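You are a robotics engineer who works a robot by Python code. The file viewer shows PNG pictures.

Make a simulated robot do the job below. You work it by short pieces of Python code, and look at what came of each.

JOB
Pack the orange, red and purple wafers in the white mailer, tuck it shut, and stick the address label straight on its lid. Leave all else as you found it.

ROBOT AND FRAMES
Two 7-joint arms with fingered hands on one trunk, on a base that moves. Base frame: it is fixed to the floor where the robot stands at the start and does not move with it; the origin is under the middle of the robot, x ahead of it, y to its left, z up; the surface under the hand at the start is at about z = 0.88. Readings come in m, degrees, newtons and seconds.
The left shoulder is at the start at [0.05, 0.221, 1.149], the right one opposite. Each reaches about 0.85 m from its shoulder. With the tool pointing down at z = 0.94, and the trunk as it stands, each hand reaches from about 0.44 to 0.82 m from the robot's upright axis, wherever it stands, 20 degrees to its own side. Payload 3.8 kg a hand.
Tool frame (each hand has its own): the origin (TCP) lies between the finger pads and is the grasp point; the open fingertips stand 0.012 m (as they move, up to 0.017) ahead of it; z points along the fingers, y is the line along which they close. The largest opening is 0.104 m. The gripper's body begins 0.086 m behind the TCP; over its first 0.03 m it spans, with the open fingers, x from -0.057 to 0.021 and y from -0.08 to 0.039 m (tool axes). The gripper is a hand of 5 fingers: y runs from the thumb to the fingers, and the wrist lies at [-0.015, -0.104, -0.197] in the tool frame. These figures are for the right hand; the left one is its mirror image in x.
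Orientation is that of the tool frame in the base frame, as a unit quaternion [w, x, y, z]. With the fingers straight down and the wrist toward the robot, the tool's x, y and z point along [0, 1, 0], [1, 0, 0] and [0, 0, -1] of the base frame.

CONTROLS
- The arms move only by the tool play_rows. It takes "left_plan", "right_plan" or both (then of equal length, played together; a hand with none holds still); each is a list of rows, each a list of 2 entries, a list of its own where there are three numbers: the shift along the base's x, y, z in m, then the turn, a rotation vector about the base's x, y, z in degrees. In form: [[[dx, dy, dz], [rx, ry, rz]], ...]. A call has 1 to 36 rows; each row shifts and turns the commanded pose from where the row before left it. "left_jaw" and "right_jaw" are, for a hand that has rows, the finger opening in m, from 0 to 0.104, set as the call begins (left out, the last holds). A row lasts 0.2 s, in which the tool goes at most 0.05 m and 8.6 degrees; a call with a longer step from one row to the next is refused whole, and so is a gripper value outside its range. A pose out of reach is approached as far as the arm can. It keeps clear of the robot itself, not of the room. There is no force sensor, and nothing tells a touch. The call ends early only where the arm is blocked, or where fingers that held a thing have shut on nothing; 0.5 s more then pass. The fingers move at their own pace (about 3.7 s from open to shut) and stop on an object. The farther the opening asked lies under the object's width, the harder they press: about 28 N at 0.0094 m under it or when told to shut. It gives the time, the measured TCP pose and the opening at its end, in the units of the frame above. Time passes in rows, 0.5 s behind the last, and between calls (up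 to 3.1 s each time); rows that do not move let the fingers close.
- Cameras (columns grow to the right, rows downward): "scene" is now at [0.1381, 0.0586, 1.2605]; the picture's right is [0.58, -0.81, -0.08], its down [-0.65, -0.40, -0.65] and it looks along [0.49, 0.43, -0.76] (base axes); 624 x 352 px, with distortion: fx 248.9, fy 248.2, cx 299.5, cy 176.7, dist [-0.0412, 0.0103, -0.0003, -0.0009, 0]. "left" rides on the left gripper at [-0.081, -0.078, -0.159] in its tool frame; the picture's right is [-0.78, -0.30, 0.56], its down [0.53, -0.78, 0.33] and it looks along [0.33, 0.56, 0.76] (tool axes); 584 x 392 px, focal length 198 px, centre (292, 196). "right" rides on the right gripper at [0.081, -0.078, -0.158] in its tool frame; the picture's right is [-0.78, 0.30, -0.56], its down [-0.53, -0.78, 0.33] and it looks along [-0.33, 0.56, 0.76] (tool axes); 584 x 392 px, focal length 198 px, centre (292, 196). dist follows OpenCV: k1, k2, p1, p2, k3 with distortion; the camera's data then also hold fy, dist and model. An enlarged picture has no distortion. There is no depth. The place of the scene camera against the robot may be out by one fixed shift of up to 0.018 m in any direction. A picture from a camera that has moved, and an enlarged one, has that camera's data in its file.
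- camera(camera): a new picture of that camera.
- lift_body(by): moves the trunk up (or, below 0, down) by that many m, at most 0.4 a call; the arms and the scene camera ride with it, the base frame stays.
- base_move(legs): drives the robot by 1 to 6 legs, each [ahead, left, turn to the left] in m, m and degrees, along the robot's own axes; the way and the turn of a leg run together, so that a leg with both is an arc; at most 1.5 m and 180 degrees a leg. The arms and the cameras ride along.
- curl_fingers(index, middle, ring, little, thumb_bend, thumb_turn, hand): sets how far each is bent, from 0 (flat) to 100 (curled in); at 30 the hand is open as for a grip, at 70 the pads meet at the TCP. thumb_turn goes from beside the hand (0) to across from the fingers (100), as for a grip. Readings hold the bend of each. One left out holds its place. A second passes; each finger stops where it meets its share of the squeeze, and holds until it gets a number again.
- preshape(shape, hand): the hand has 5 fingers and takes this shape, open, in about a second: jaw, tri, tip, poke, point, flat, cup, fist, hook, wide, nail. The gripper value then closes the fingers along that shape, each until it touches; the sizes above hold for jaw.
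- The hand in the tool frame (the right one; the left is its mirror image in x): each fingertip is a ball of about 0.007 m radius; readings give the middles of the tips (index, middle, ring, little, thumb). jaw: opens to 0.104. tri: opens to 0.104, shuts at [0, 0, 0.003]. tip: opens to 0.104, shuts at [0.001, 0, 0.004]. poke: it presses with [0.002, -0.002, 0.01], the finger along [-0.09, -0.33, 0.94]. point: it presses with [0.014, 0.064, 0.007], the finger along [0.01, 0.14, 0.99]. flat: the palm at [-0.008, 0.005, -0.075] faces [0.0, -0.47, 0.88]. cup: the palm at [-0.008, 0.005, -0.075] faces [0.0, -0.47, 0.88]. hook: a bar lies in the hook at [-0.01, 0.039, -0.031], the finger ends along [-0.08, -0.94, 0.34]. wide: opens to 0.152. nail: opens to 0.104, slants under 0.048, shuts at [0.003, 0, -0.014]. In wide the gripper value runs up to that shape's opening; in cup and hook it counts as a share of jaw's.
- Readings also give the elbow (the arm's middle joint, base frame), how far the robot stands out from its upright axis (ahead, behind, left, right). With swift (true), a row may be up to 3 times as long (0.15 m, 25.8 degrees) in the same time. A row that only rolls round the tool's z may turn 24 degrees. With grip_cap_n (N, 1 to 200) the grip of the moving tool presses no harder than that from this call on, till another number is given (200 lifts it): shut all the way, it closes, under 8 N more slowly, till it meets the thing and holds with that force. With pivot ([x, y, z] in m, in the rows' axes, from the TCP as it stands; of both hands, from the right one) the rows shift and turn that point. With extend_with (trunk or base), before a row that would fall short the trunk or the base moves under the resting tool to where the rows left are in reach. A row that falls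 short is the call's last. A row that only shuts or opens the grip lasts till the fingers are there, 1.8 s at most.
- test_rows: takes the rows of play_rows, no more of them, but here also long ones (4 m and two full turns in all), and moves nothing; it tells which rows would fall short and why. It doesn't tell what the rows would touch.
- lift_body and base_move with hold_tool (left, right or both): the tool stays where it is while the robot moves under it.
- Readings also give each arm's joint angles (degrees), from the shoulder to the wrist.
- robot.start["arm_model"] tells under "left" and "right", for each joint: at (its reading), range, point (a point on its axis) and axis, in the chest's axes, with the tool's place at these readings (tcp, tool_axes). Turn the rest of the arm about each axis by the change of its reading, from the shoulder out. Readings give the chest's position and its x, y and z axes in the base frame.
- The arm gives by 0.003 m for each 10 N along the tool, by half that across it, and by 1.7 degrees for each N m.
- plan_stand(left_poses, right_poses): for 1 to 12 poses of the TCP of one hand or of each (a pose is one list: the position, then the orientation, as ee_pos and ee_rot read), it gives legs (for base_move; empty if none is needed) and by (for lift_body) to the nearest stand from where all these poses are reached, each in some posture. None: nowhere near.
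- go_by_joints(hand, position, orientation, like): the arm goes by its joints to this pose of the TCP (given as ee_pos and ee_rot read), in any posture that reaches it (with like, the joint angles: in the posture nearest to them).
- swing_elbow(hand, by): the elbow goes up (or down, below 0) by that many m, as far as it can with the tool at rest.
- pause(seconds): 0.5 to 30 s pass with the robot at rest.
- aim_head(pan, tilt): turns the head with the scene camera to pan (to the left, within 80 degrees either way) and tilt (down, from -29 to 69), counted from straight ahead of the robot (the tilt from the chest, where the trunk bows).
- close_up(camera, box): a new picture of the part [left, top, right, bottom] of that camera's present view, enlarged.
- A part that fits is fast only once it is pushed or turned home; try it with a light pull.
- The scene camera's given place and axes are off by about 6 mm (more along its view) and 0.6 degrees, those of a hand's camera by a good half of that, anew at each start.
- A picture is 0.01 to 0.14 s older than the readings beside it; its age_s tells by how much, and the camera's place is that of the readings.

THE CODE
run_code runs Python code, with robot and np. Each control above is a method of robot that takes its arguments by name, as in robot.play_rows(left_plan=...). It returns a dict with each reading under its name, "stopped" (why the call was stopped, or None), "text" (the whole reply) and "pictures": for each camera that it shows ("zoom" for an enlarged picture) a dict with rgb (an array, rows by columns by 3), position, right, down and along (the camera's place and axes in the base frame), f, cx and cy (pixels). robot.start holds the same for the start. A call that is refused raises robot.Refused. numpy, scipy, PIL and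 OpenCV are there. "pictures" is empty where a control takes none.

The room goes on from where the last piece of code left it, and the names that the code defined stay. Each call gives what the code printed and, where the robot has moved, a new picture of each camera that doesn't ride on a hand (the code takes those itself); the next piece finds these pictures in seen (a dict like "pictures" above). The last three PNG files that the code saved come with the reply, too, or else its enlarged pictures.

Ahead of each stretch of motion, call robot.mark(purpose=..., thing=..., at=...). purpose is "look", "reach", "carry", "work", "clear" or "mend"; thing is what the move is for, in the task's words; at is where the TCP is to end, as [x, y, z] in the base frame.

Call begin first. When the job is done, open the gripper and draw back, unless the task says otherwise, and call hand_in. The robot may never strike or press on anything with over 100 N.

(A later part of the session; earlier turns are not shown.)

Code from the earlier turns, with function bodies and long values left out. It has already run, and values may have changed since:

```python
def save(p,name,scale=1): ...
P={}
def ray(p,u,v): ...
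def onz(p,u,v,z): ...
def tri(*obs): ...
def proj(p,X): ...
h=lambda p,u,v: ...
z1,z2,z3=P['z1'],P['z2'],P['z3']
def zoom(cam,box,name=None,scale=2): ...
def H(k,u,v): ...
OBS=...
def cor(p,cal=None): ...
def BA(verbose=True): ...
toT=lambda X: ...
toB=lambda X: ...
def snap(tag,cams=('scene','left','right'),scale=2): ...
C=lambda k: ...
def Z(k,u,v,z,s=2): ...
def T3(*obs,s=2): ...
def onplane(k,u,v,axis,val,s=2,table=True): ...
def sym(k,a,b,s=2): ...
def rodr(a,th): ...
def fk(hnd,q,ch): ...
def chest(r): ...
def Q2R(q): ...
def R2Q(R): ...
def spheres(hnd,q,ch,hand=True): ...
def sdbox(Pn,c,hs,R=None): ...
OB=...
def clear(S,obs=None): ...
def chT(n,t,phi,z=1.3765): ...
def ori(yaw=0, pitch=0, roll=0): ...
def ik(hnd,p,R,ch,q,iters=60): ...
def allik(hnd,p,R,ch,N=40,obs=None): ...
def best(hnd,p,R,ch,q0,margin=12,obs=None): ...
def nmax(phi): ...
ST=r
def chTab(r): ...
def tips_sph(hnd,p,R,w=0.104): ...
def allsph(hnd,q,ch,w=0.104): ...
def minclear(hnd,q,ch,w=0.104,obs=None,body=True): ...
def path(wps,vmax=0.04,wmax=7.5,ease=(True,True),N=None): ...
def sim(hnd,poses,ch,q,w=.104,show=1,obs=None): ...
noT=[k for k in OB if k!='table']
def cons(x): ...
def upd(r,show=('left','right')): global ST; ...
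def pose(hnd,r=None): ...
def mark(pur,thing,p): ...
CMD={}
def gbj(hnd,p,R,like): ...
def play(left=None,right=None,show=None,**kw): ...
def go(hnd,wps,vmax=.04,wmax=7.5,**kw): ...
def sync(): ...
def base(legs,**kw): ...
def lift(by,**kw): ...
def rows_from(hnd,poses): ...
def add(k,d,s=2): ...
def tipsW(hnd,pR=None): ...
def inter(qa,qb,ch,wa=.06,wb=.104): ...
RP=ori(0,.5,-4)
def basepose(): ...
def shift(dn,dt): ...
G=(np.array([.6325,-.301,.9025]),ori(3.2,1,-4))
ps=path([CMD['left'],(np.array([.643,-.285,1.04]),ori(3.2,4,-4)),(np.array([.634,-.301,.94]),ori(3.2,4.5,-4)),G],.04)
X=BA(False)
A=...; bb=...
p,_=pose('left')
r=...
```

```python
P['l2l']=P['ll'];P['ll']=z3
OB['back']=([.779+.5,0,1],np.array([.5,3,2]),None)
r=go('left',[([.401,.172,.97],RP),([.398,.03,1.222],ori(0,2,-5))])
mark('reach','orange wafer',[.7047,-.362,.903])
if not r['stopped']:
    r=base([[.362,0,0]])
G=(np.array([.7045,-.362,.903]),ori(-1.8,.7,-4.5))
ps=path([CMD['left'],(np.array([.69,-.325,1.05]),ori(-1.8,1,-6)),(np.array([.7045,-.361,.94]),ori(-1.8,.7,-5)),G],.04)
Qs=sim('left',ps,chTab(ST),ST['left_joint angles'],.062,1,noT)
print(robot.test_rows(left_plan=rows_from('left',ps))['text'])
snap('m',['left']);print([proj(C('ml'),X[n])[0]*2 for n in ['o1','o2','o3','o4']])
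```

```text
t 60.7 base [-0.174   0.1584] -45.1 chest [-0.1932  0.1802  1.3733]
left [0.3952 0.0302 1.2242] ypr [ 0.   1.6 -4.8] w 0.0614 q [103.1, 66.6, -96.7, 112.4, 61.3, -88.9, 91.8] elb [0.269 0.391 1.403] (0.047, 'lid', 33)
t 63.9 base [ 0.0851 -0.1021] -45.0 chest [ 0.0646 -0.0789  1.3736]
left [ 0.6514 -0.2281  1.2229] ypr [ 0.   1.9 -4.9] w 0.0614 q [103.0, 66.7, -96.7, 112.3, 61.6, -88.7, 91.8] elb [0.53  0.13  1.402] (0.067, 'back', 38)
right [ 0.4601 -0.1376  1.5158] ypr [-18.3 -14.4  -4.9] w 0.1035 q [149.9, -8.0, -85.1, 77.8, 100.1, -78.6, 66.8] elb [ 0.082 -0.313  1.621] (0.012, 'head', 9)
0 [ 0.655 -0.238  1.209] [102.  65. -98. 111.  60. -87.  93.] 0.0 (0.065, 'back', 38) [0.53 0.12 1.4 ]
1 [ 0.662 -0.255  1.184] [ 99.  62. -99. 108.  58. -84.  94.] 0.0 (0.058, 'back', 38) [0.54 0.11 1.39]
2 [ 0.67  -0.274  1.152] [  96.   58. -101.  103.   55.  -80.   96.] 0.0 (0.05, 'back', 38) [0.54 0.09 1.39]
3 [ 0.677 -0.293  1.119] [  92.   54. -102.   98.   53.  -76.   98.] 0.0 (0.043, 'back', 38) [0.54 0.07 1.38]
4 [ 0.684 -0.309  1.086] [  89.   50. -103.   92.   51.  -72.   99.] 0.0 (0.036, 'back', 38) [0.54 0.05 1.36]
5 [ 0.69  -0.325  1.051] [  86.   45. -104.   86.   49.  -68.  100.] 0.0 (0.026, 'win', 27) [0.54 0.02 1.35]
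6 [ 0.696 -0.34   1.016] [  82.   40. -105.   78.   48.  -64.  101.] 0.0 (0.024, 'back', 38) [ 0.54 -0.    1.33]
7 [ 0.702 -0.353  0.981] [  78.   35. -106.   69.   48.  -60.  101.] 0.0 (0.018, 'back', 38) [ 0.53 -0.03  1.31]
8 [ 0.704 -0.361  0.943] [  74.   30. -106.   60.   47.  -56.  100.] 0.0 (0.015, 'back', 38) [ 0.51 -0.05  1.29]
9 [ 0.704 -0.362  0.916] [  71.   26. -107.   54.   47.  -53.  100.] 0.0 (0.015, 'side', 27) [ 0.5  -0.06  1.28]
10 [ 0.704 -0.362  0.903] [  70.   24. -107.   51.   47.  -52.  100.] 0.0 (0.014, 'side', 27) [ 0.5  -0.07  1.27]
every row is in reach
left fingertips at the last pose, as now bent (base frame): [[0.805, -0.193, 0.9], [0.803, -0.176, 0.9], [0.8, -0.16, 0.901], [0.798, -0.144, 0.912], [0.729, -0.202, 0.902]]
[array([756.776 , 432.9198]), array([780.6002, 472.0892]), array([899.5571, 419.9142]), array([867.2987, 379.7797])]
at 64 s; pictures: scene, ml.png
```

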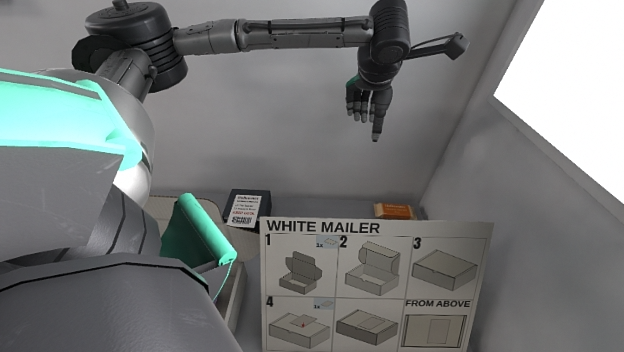

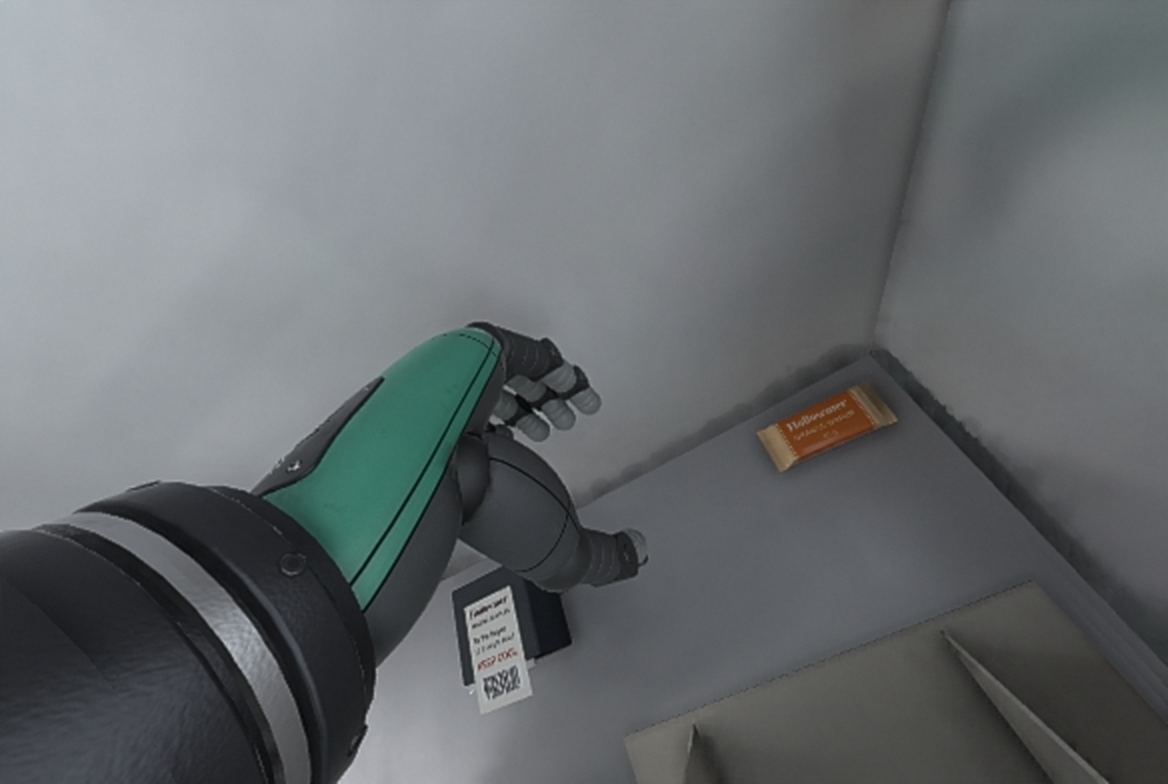

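```python
for n in OBS: OBS[n]=[o for o in OBS[n] if o[0]!='ml']
ps=path([CMD['left'],(np.array([.69,-.325,1.05]),ori(-1.8,1,-6)),(np.array([.7045,-.361,.94]),ori(-1.8,.7,-5)),G],.033)
r=play(left=ps);print(tipsW('left'))
snap('n1',['left'])
```

```text
t 67.0 base [ 0.0848 -0.1018] -45.0 chest [ 0.0625 -0.0763  1.3715]
left [ 0.7035 -0.3622  0.9037] ypr [-2.1  0.8 -4.6] w 0.0614 q [69.2, 24.6, -105.3, 50.8, 46.1, -51.8, 98.9] elb [ 0.497 -0.064  1.268] (0.016, 'side', 27)
[[ 0.7399 -0.3703  0.8999]
 [ 0.7423 -0.3533  0.8986]
 [ 0.7432 -0.3365  0.9012]
 [ 0.7448 -0.3208  0.9121]
 [ 0.6646 -0.3608  0.9016]]
at 67 s; pictures: scene, n1l.png
```

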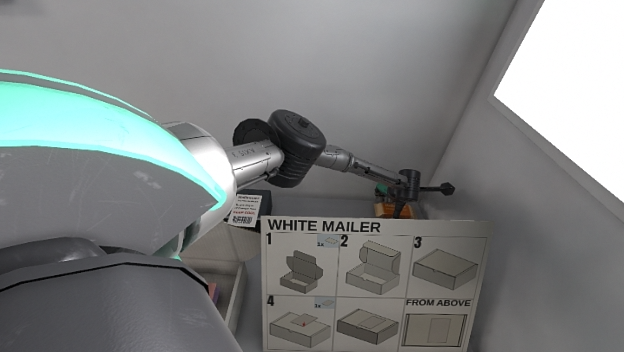

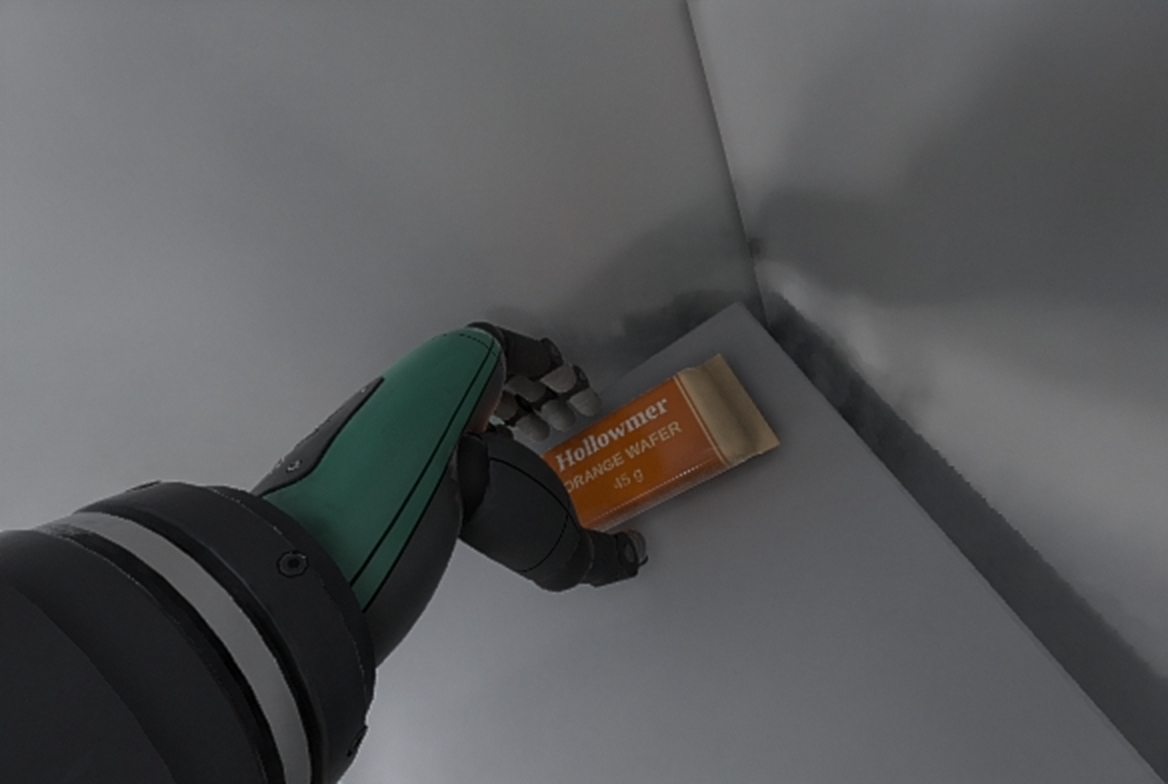

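```python
r=play(left=[CMD['left']],left_jaw=0.036,grip_cap_n=8)
mark('carry','orange wafer',[.402,.178,.946])
RP2=ori(0,.7,-4.5)
if .039<r['left_width']<.05:
    r=go('left',[([.697,-.352,.95],ori(-1.8,1,-5)),([.675,-.29,1.06],ori(-1,1,-5)),([.654,-.08,1.22],RP2)])
snap('n2',['left'])
```

```text
t 68.1 base [ 0.0848 -0.1018] -45.0 chest [ 0.0627 -0.0761  1.3715]
left [ 0.7037 -0.3618  0.9038] ypr [-1.9  0.8 -4.5] w 0.0446 q [69.2, 24.7, -105.3, 50.9, 46.0, -51.9, 99.0] elb [ 0.498 -0.063  1.267] (0.017, 'side', 27)
t 71.3 base [ 0.0848 -0.1018] -45.0 chest [ 0.0628 -0.0761  1.3715]
left [ 0.6545 -0.077   1.2213] ypr [-0.2  0.6 -4.7] w 0.044 q [101.1, 97.3, -91.9, 128.9, 60.2, -85.0, 77.6] elb [0.451 0.264 1.369] (0.072, 'back', 38)
at 71 s; pictures: scene, n2l.png
```

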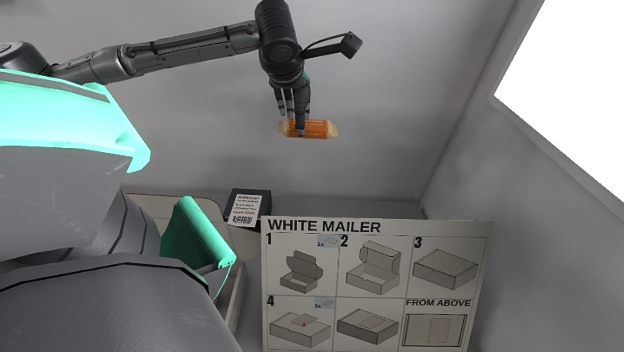

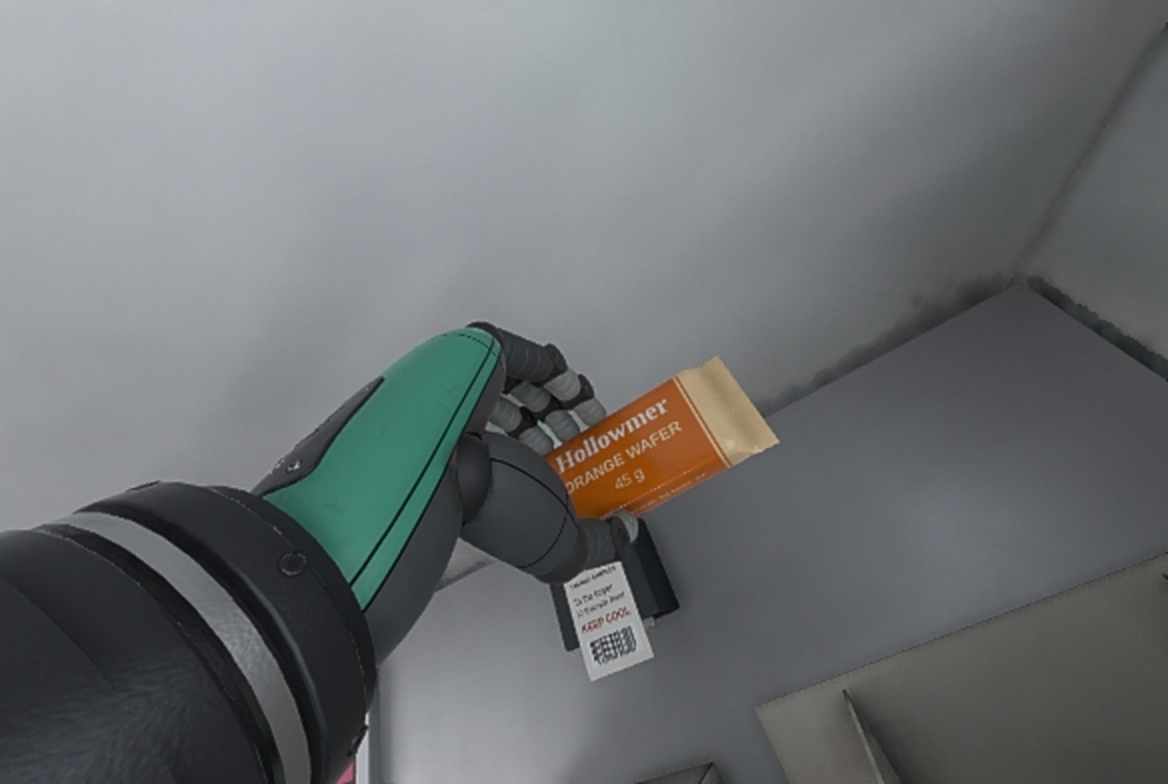

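```python
p,_=pose('left');r=base([shift(.398-p[0],.178-p[1])])
p,_=pose('left')
if not r['stopped'] and abs(p[0]-.398)<.012:
    r=go('left',[([.4015,.179,.947],RP2)])
snap('n3',['left']);zoom('scene',[255,175,360,255],'n3s');
```

```text
t 74.2 base [-0.1716  0.1582] -45.3 chest [-0.1934  0.1788  1.3726]
left [0.3979 0.1771 1.2213] ypr [-0.2  0.6 -4.7] w 0.0425 q [101.0, 97.2, -92.0, 128.9, 60.1, -84.9, 77.6] elb [0.194 0.519 1.373] (0.05, 'lid', 33)
right [0.2017 0.1209 1.5177] ypr [-18.5 -14.6  -4.8] w 0.1035 q [149.9, -8.1, -85.0, 77.6, 100.2, -78.7, 66.7] elb [-0.175 -0.058  1.621] (0.012, 'head', 9)
t 76.5 base [-0.1715  0.158 ] -45.3 chest [-0.1915  0.1786  1.3735]
left [0.4019 0.1779 0.9448] ypr [-0.2  0.6 -4.7] w 0.0428 q [76.6, 81.6, -117.4, 112.0, 24.1, -53.7, 112.0] elb [0.24  0.458 1.342] (0.011, 'ears', 38)
at 76 s; pictures: scene, n3l.png, n3s.png
```

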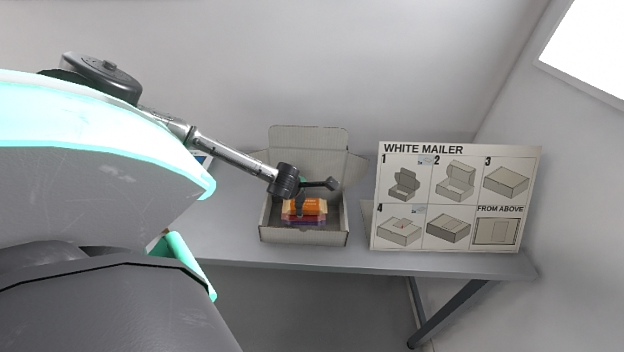

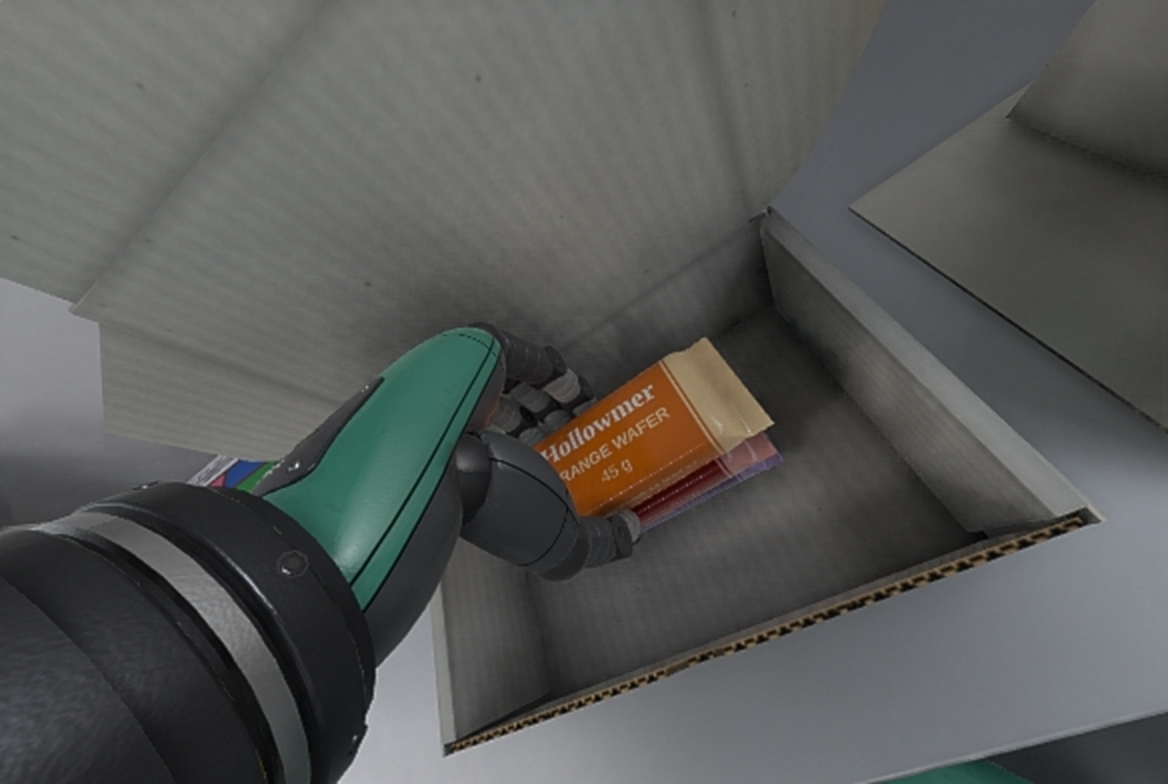

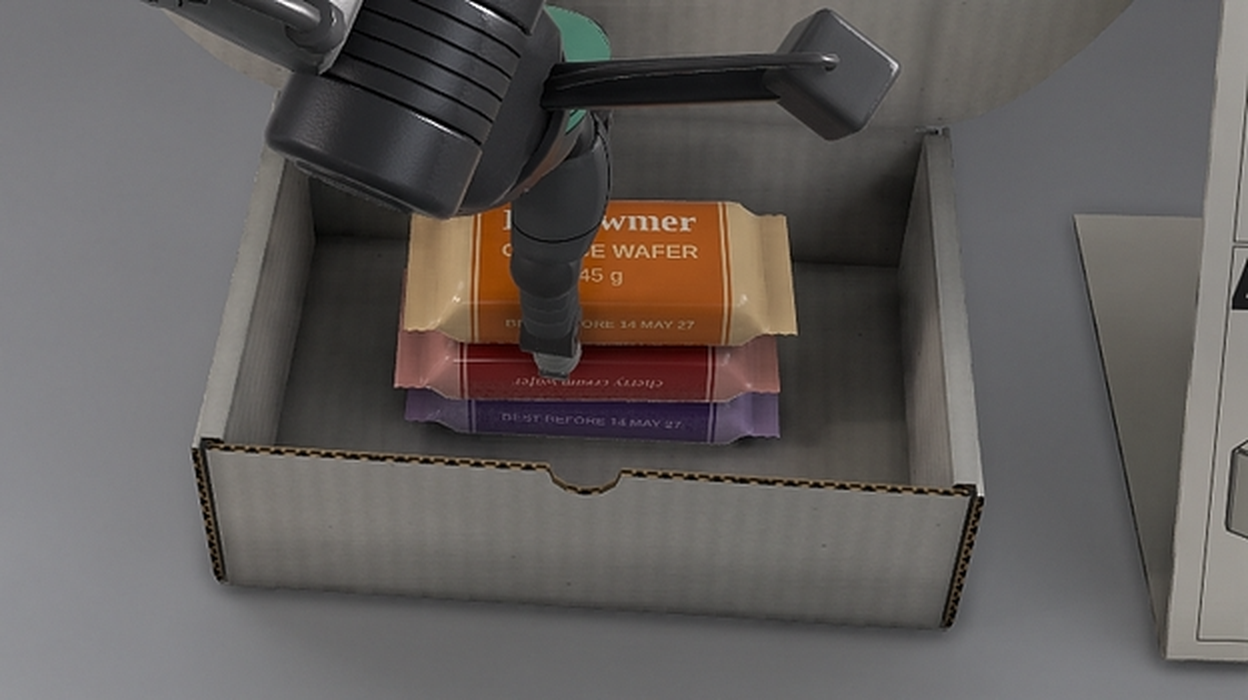

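```python
zoom('left',[260,160,400,275],'n3z')
print('orange FR',T3(('n3s',799,334),('n3l',775,423)),'BR',T3(('n3s',786,215),('n3l',706,337)))
print('red FR',T3(('n3s',782,392),('n3l',778,452)))
print('purple FR',T3(('n3s',780,436),('n3l',783,462)))
print('g',T3(('n3s',616,277),('n3l',627,464)))
print('rim FR',T3(('n3s',985,496),('n3l',1105,520)),'rim FL',T3(('n3s',191,448),('n3l',443,755)),'BR',T3(('n3s',948,129),('n3l',771,205)))
print(tipsW('left'))
```

```text
orange FR (array([0.3817, 0.1054, 0.9532]), array([0.0006, 0.0006])) BR (array([0.4328, 0.1085, 0.954 ]), array([0.0007, 0.0007]))
red FR (array([0.378 , 0.1092, 0.9276]), array([0.0004, 0.0004]))
purple FR (array([0.3792, 0.1083, 0.9022]), array([0., 0.]))
g (array([0.3934, 0.1656, 0.9626]), array([0.0006, 0.0006]))
rim FR (array([0.317 , 0.0532, 0.9605]), array([0.0002, 0.0002])) rim FL (array([0.3203, 0.2925, 0.9588]), array([0.0002, 0.0002])) BR (array([0.4663, 0.0531, 0.9664]), array([0.0005, 0.0005]))
[[0.4326 0.1704 0.9411]
 [0.4302 0.1884 0.9401]
 [0.4304 0.206  0.9424]
 [0.4297 0.2218 0.9531]
 [0.3717 0.1777 0.9417]]
at 76 s; pictures: n3z.png
```

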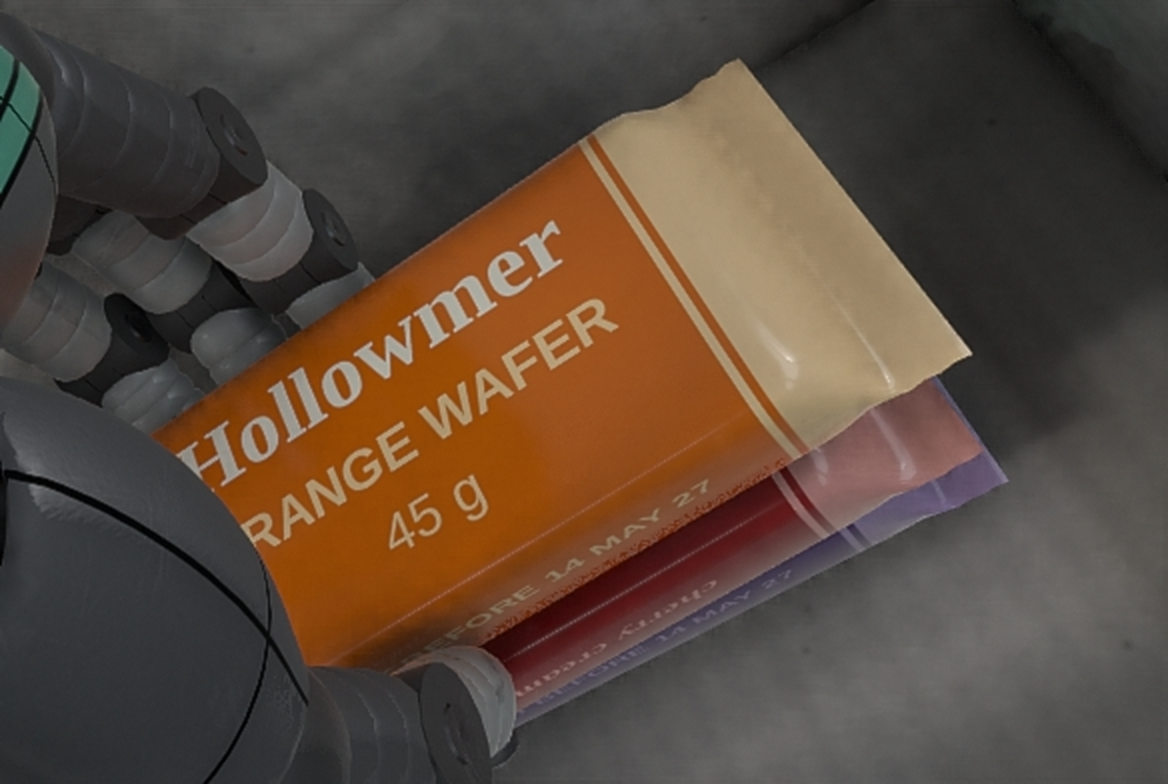

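```python
print('left corners',[Z('n3s',u,v,z) for u,v,z in [(403,330,.953),(393,387,.9276),(404,419,.9022)]])
wp=[CMD['left'],(np.array([.4035,.172,.909]),ori(0,2,1)),(np.array([.395,.17,.912]),ori(-15,2,1)),(np.array([.395,.145,.912]),ori(-85,2,1)),(np.array([.402,.136,.910]),ori(-90,2,1)),(np.array([.402,.136,.97]),ori(-90,2,1)),(np.array([.402,.216,.97]),ori(-90,2,1)),(np.array([.402,.216,.906]),ori(-90,2,1))]
Qs=sim('left',path(wp),chTab(ST),ST['left_joint angles'],.05,1,noT)
```

```text
left corners [array([0.3753, 0.2341, 0.953 ]), array([0.3718, 0.2381, 0.9276]), array([0.3781, 0.2361, 0.9022])]
0 [0.403 0.176 0.93 ] [  76.   78. -118.  109.   26.  -55.  112.] 0.0 (0.009, 'ears', 38) [0.25 0.45 1.34]
1 [0.402 0.171 0.91 ] [  74.   73. -119.  105.   26.  -55.  111.] 0.0 (0.009, 'ears', 38) [0.26 0.43 1.33]
2 [0.397 0.171 0.911] [  75.   75. -120.  106.   24.  -51.  106.] 0.0 (0.009, 'ears', 38) [0.25 0.44 1.33]
3 [0.395 0.17  0.912] [  76.   77. -121.  107.   22.  -45.  100.] 0.0 (0.007, 'ears', 38) [0.25 0.44 1.34]
4 [0.395 0.168 0.912] [  76.   78. -122.  106.   21.  -40.   94.] 0.0 (0.004, 'ears', 38) [0.25 0.45 1.34]
5 [0.395 0.167 0.912] [  77.   79. -122.  105.   21.  -34.   87.] 0.0 (0.003, 'ears', 38) [0.24 0.45 1.34]
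6 [0.395 0.165 0.912] [  78.   80. -124.  104.   23.  -28.   79.] 0.0 (0.002, 'ears', 38) [0.24 0.46 1.34]
7 [0.395 0.163 0.912] [  80.   80. -126.  102.   27.  -22.   68.] 0.0 (0.002, 'ears', 38) [0.24 0.46 1.34]
8 [0.395 0.161 0.912] [  84.   80. -130.  100.   36.  -16.   55.] 0.0 (0.003, 'ears', 38) [0.24 0.45 1.35]
9 [0.395 0.158 0.912] [  92.   77. -140.   98.   51.  -10.   37.] 0.0 (0.005, 'ears', 38) [0.25 0.45 1.35]
10 [0.395 0.155 0.912] [  98.   75. -146.   95.   92.   -6.   -7.] 0.0 (0.008, 'ears', 38) [0.26 0.43 1.36]
11 [0.395 0.151 0.912] [  86.   76. -132.   93.  119.  -12.  -43.] 0.0 (0.012, 'ears', 38) [0.25 0.44 1.35]
12 [0.395 0.146 0.912] [  79.   76. -122.   89.  129.  -18.  -60.] 0.0 (0.014, 'ears', 29) [0.25 0.44 1.34]
13 [0.402 0.136 0.915] [  75.   73. -117.   85.  135.  -24.  -71.] 0.0 (0.009, 'ears', 29) [0.26 0.43 1.33]
14 [0.402 0.136 0.954] [  84.   78. -120.   90.  126.  -28.  -62.] 0.0 (0.009, 'ears', 29) [0.25 0.44 1.35]
15 [0.402 0.16  0.97 ] [  86.   83. -120.   93.  124.  -31.  -62.] 0.0 (0.009, 'ears', 29) [0.24 0.47 1.35]
16 [0.402 0.199 0.97 ] [  86.   89. -120.   94.  127.  -33.  -68.] 0.0 (0.009, 'ears', 29) [0.22 0.49 1.36]
17 [0.402 0.216 0.947] [  83.   88. -122.   91.  134.  -31.  -77.] 0.0 (0.009, 'ears', 29) [0.22 0.49 1.35]
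18 [0.402 0.216 0.92 ] [  80.   84. -123.   87.  143.  -28.  -85.] 0.0 (0.009, 'ears', 29) [0.23 0.47 1.35]
19 [0.402 0.216 0.906] [  77.   81. -123.   85.  148.  -27.  -90.] 0.0 (0.009, 'ears', 29) [0.24 0.46 1.34]
at 76 s; pictures: none, as the robot has not moved
```

```python
mark('mend','wafer stack, too high for the lid',[.402,.136,.91])
r=play(left=[CMD['left']],left_jaw=.062,show=[])
r=go('left',[([.4035,.173,.911],ori(0,2,1))],vmax=.012)
snap('n4',['left']);zoom('scene',[255,175,360,255],'n4s');print(tipsW('left'))
```

```text
t 79.2 base [-0.1714  0.1579] -45.3 chest [-0.1915  0.1786  1.3735]
left [0.4045 0.1727 0.9096] ypr [-0.2  2.2  1.1] w 0.0622 q [73.6, 73.1, -117.6, 104.5, 27.6, -56.2, 111.0] elb [0.258 0.424 1.329] (0.004, 'ears', 38)
[[0.4426 0.1662 0.9034]
 [0.443  0.1835 0.9041]
 [0.4437 0.2005 0.9082]
 [0.4455 0.2156 0.9204]
 [0.3647 0.1727 0.9074]]
at 79 s; pictures: scene, n4l.png, n4s.png
```

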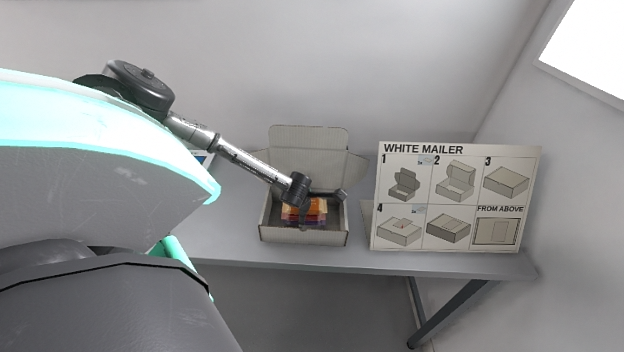

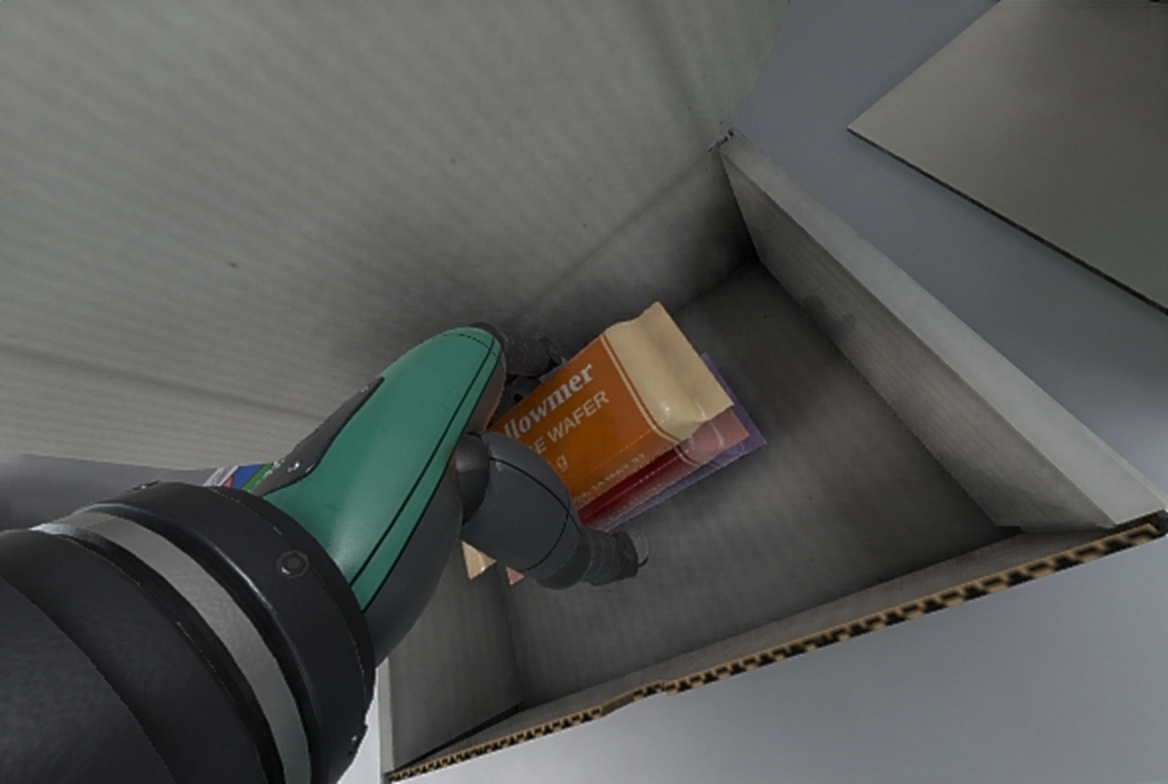

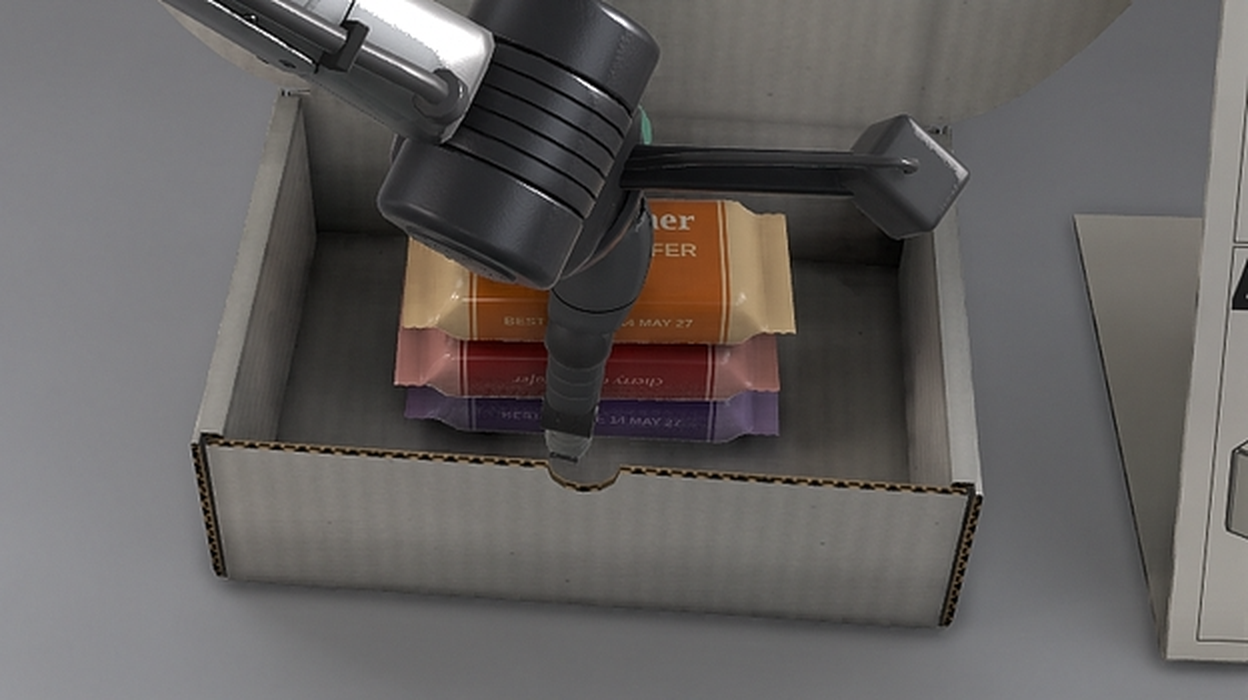

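```python
r=play(left=[CMD['left']],left_jaw=.037,grip_cap_n=8)
if .039<r['left_width']<.05:
    r=go('left',[([.3945,.171,.914],ori(-10,2,1)),([.3945,.148,.914],ori(-82,2,1)),([.398,.136,.9135],ori(-90,2,1))],vmax=.004,wmax=4)
snap('n5',['left']);zoom('scene',[255,175,360,255],'n5s');print(tipsW('left'))
```

```text
t 80.5 base [-0.1715  0.158 ] -45.3 chest [-0.1919  0.1788  1.3735]
left [0.4043 0.1725 0.9102] ypr [-0.2  2.3  1.1] w 0.0412 q [73.7, 73.2, -117.5, 104.5, 27.8, -56.1, 110.7] elb [0.256 0.427 1.329] (0.009, 'ears', 38)
t 86.2 base [-0.1715  0.158 ] -45.3 chest [-0.1939  0.1781  1.3732]
left [0.3989 0.137  0.9148] ypr [-89.8   2.4   1.2] w 0.038 q [72.2, 74.0, -112.8, 85.3, 129.8, -24.9, -66.8] elb [0.252 0.432 1.33 ] (0.012, 'ears', 29)
[[0.3935 0.1124 0.9099]
 [0.4103 0.1145 0.9114]
 [0.4276 0.1132 0.9143]
 [0.442  0.1137 0.9271]
 [0.4001 0.1675 0.9133]]
at 86 s; pictures: scene, n5l.png, n5s.png
```

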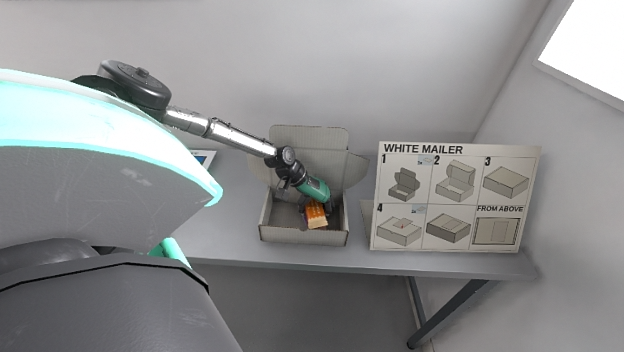

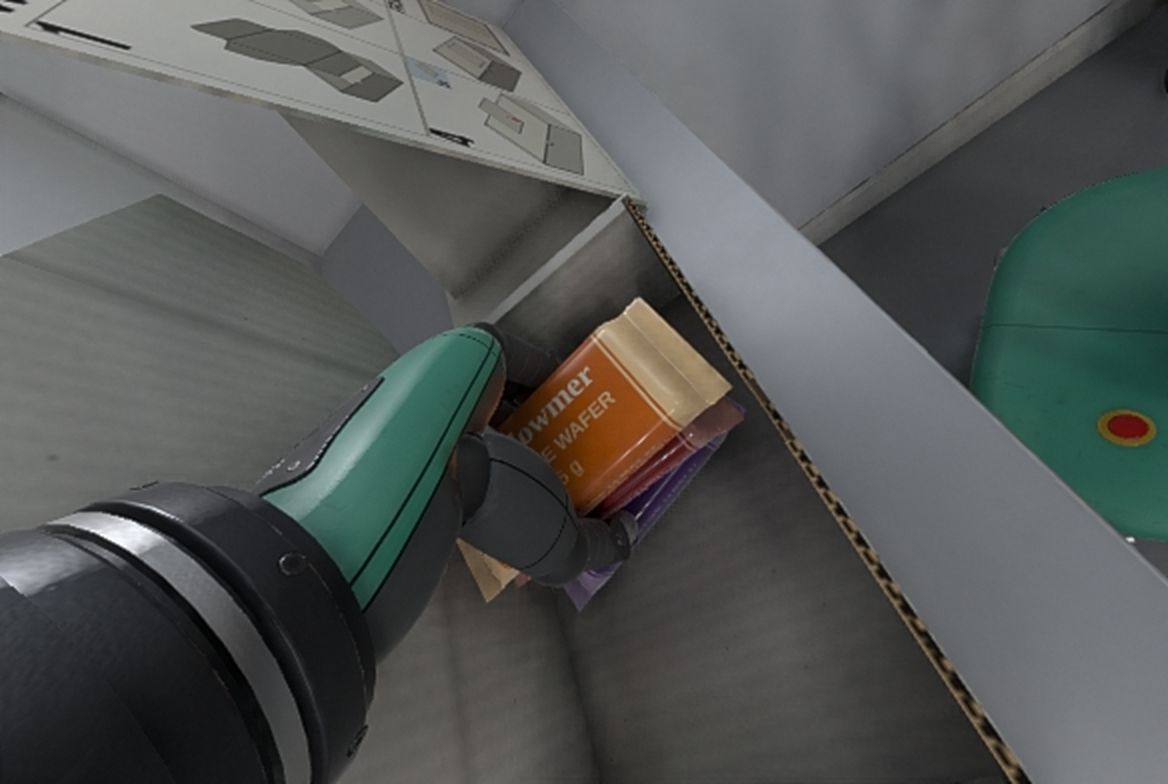

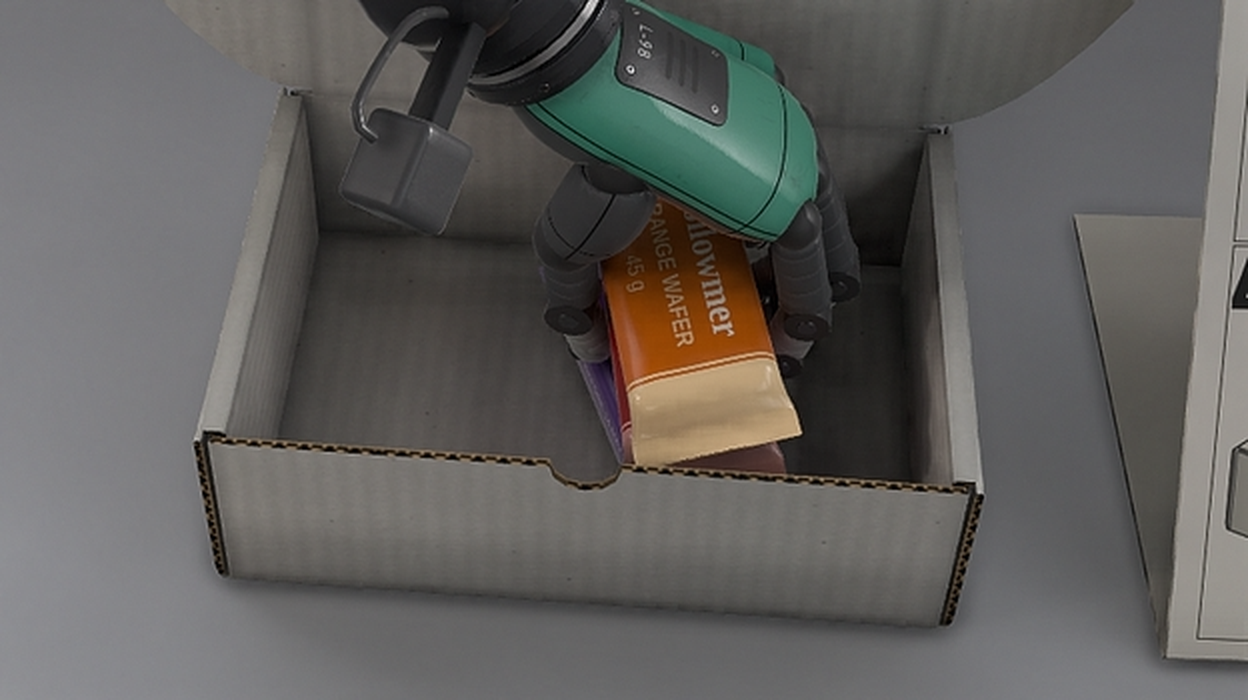

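```python
print('orange',T3(('n5s',803,432),('n5l',639,296)),T3(('n5s',636,466),('n5l',733,387)),Z('n5l',488,602,.955))
print('red',Z('n5l',744,418,.929),Z('n5l',519,587,.929))
print('purple',Z('n5l',580,610,.9025),Z('n5l',747,409,.9025))
print('box',Z('n5s',985,496,.96),Z('n5s',194,441,.96),Z('n5s',948,129,.963),Z('n5s',284,91,.963),Z('n5s',319,230,.89),Z('n5s',902,265,.89))
print('box before',Z('n3s',985,496,.96),Z('n3s',191,448,.96))
print('back wall floor line',Z('n5l',575,680,.89),Z('n5l',598,780,.89))
```

```text
orange (array([0.3386, 0.1051, 0.9626]), array([0.0033, 0.0033])) (array([0.3294, 0.1543, 0.9529]), array([0.0039, 0.0039])) [0.4579 0.175  0.955 ]
red [0.3357 0.1536 0.929 ] [0.4635 0.1694 0.929 ]
purple [0.4525 0.1866 0.9025] [0.3346 0.1417 0.9025]
box [0.3171 0.053  0.96  ] [0.3218 0.2923 0.96  ] [0.469  0.0528 0.963 ] [0.4724 0.2874 0.963 ] [0.4727 0.2797 0.89  ] [0.4696 0.0603 0.89  ]
box before [0.3175 0.0529 0.96  ] [0.3197 0.2924 0.96  ]
back wall floor line [0.4764 0.213  0.89  ] [0.4784 0.2513 0.89  ]
at 86 s; pictures: none, as the robot has not moved
```

```python
r=go('left',[([.399,.135,.9045],ori(-88,1,0))],vmax=.003,wmax=2)
snap('n6',['left']);zoom('scene',[255,175,360,255],'n6s');print(tipsW('left'))
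```

```text
t 87.7 base [-0.1714  0.1578] -45.3 chest [-0.1932  0.1778  1.3729]
left [0.4006 0.1346 0.907 ] ypr [-88.1   1.    0.4] w 0.0411 q [68.5, 73.2, -110.4, 83.5, 135.0, -23.5, -70.6] elb [0.253 0.428 1.323] (0.01, 'ears', 29)
[[0.3956 0.1071 0.9012]
 [0.412  0.1105 0.9029]
 [0.43   0.1117 0.9067]
 [0.4442 0.1137 0.9195]
 [0.398  0.1687 0.9045]]
at 88 s; pictures: scene, n6l.png, n6s.png
```

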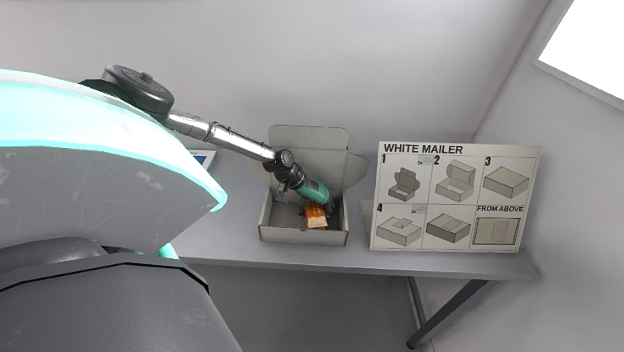

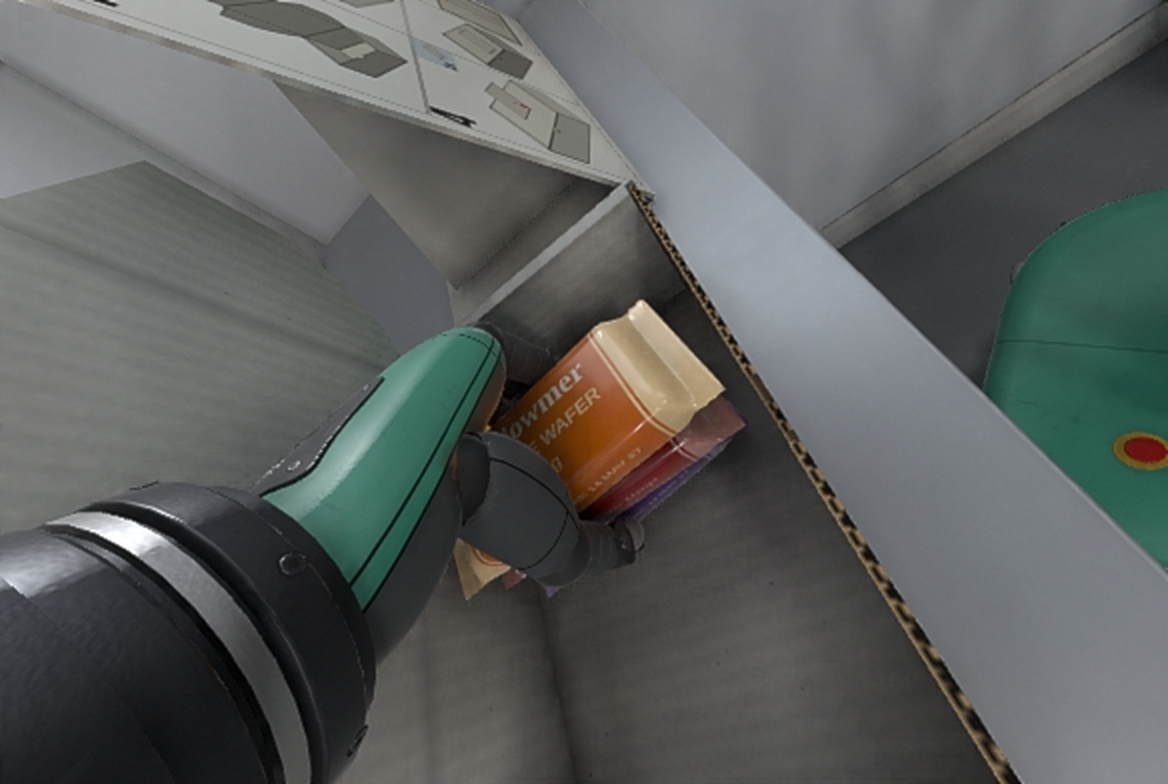

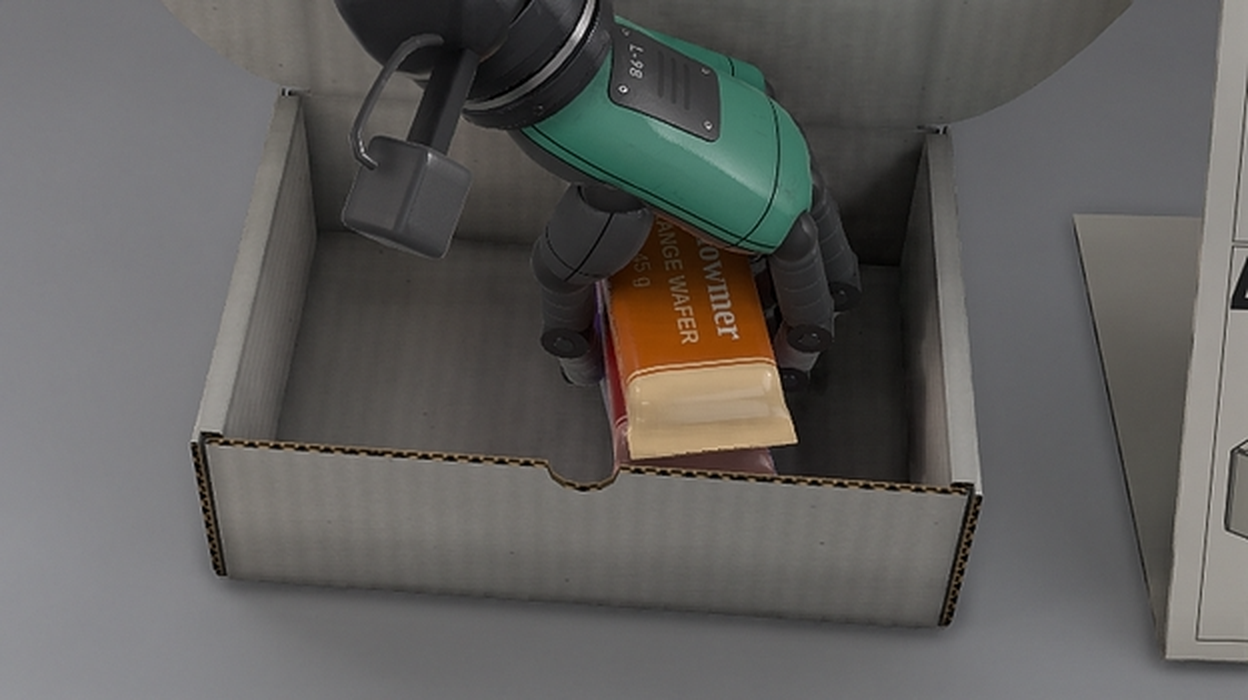

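```python
print('orange',Z('n6l',641,299,.954),Z('n6l',725,389,.954),Z('n6l',467,601,.954))
print('red',Z('n6l',746,426,.928),Z('n6l',505,589,.928))
print('purple',Z('n6l',549,598,.9025),Z('n6l',690,481,.897),Z('n6l',645,518,.897))
r=go('left',[([.403,.133,.906],ori(-95,1,0))],vmax=.002,wmax=2.5)
snap('n7',['left']);zoom('scene',[255,175,360,255],'n7s');print(tipsW('left'))
```

```text
orange [0.3439 0.1006 0.954 ] [0.3344 0.151  0.954 ] [0.4582 0.1742 0.954 ]
red [0.3368 0.1556 0.928 ] [0.4624 0.17   0.928 ]
purple [0.4594 0.1767 0.9025] [0.3723 0.1552 0.897 ] [0.3992 0.1611 0.897 ]
t 88.7 base [-0.1715  0.158 ] -45.3 chest [-0.1933  0.1781  1.373 ]
left [0.4033 0.133  0.9056] ypr [-95.    0.8   0.4] w 0.04 q [65.9, 71.4, -106.5, 79.3, 138.4, -30.0, -79.8] elb [0.254 0.42  1.316] (-0.0, 'ears', 22)
[[0.3932 0.1056 0.9   ]
 [0.4117 0.1077 0.9016]
 [0.4298 0.1067 0.9054]
 [0.4441 0.1071 0.9182]
 [0.4075 0.1658 0.9037]]
at 89 s; pictures: scene, n7l.png, n7s.png
```

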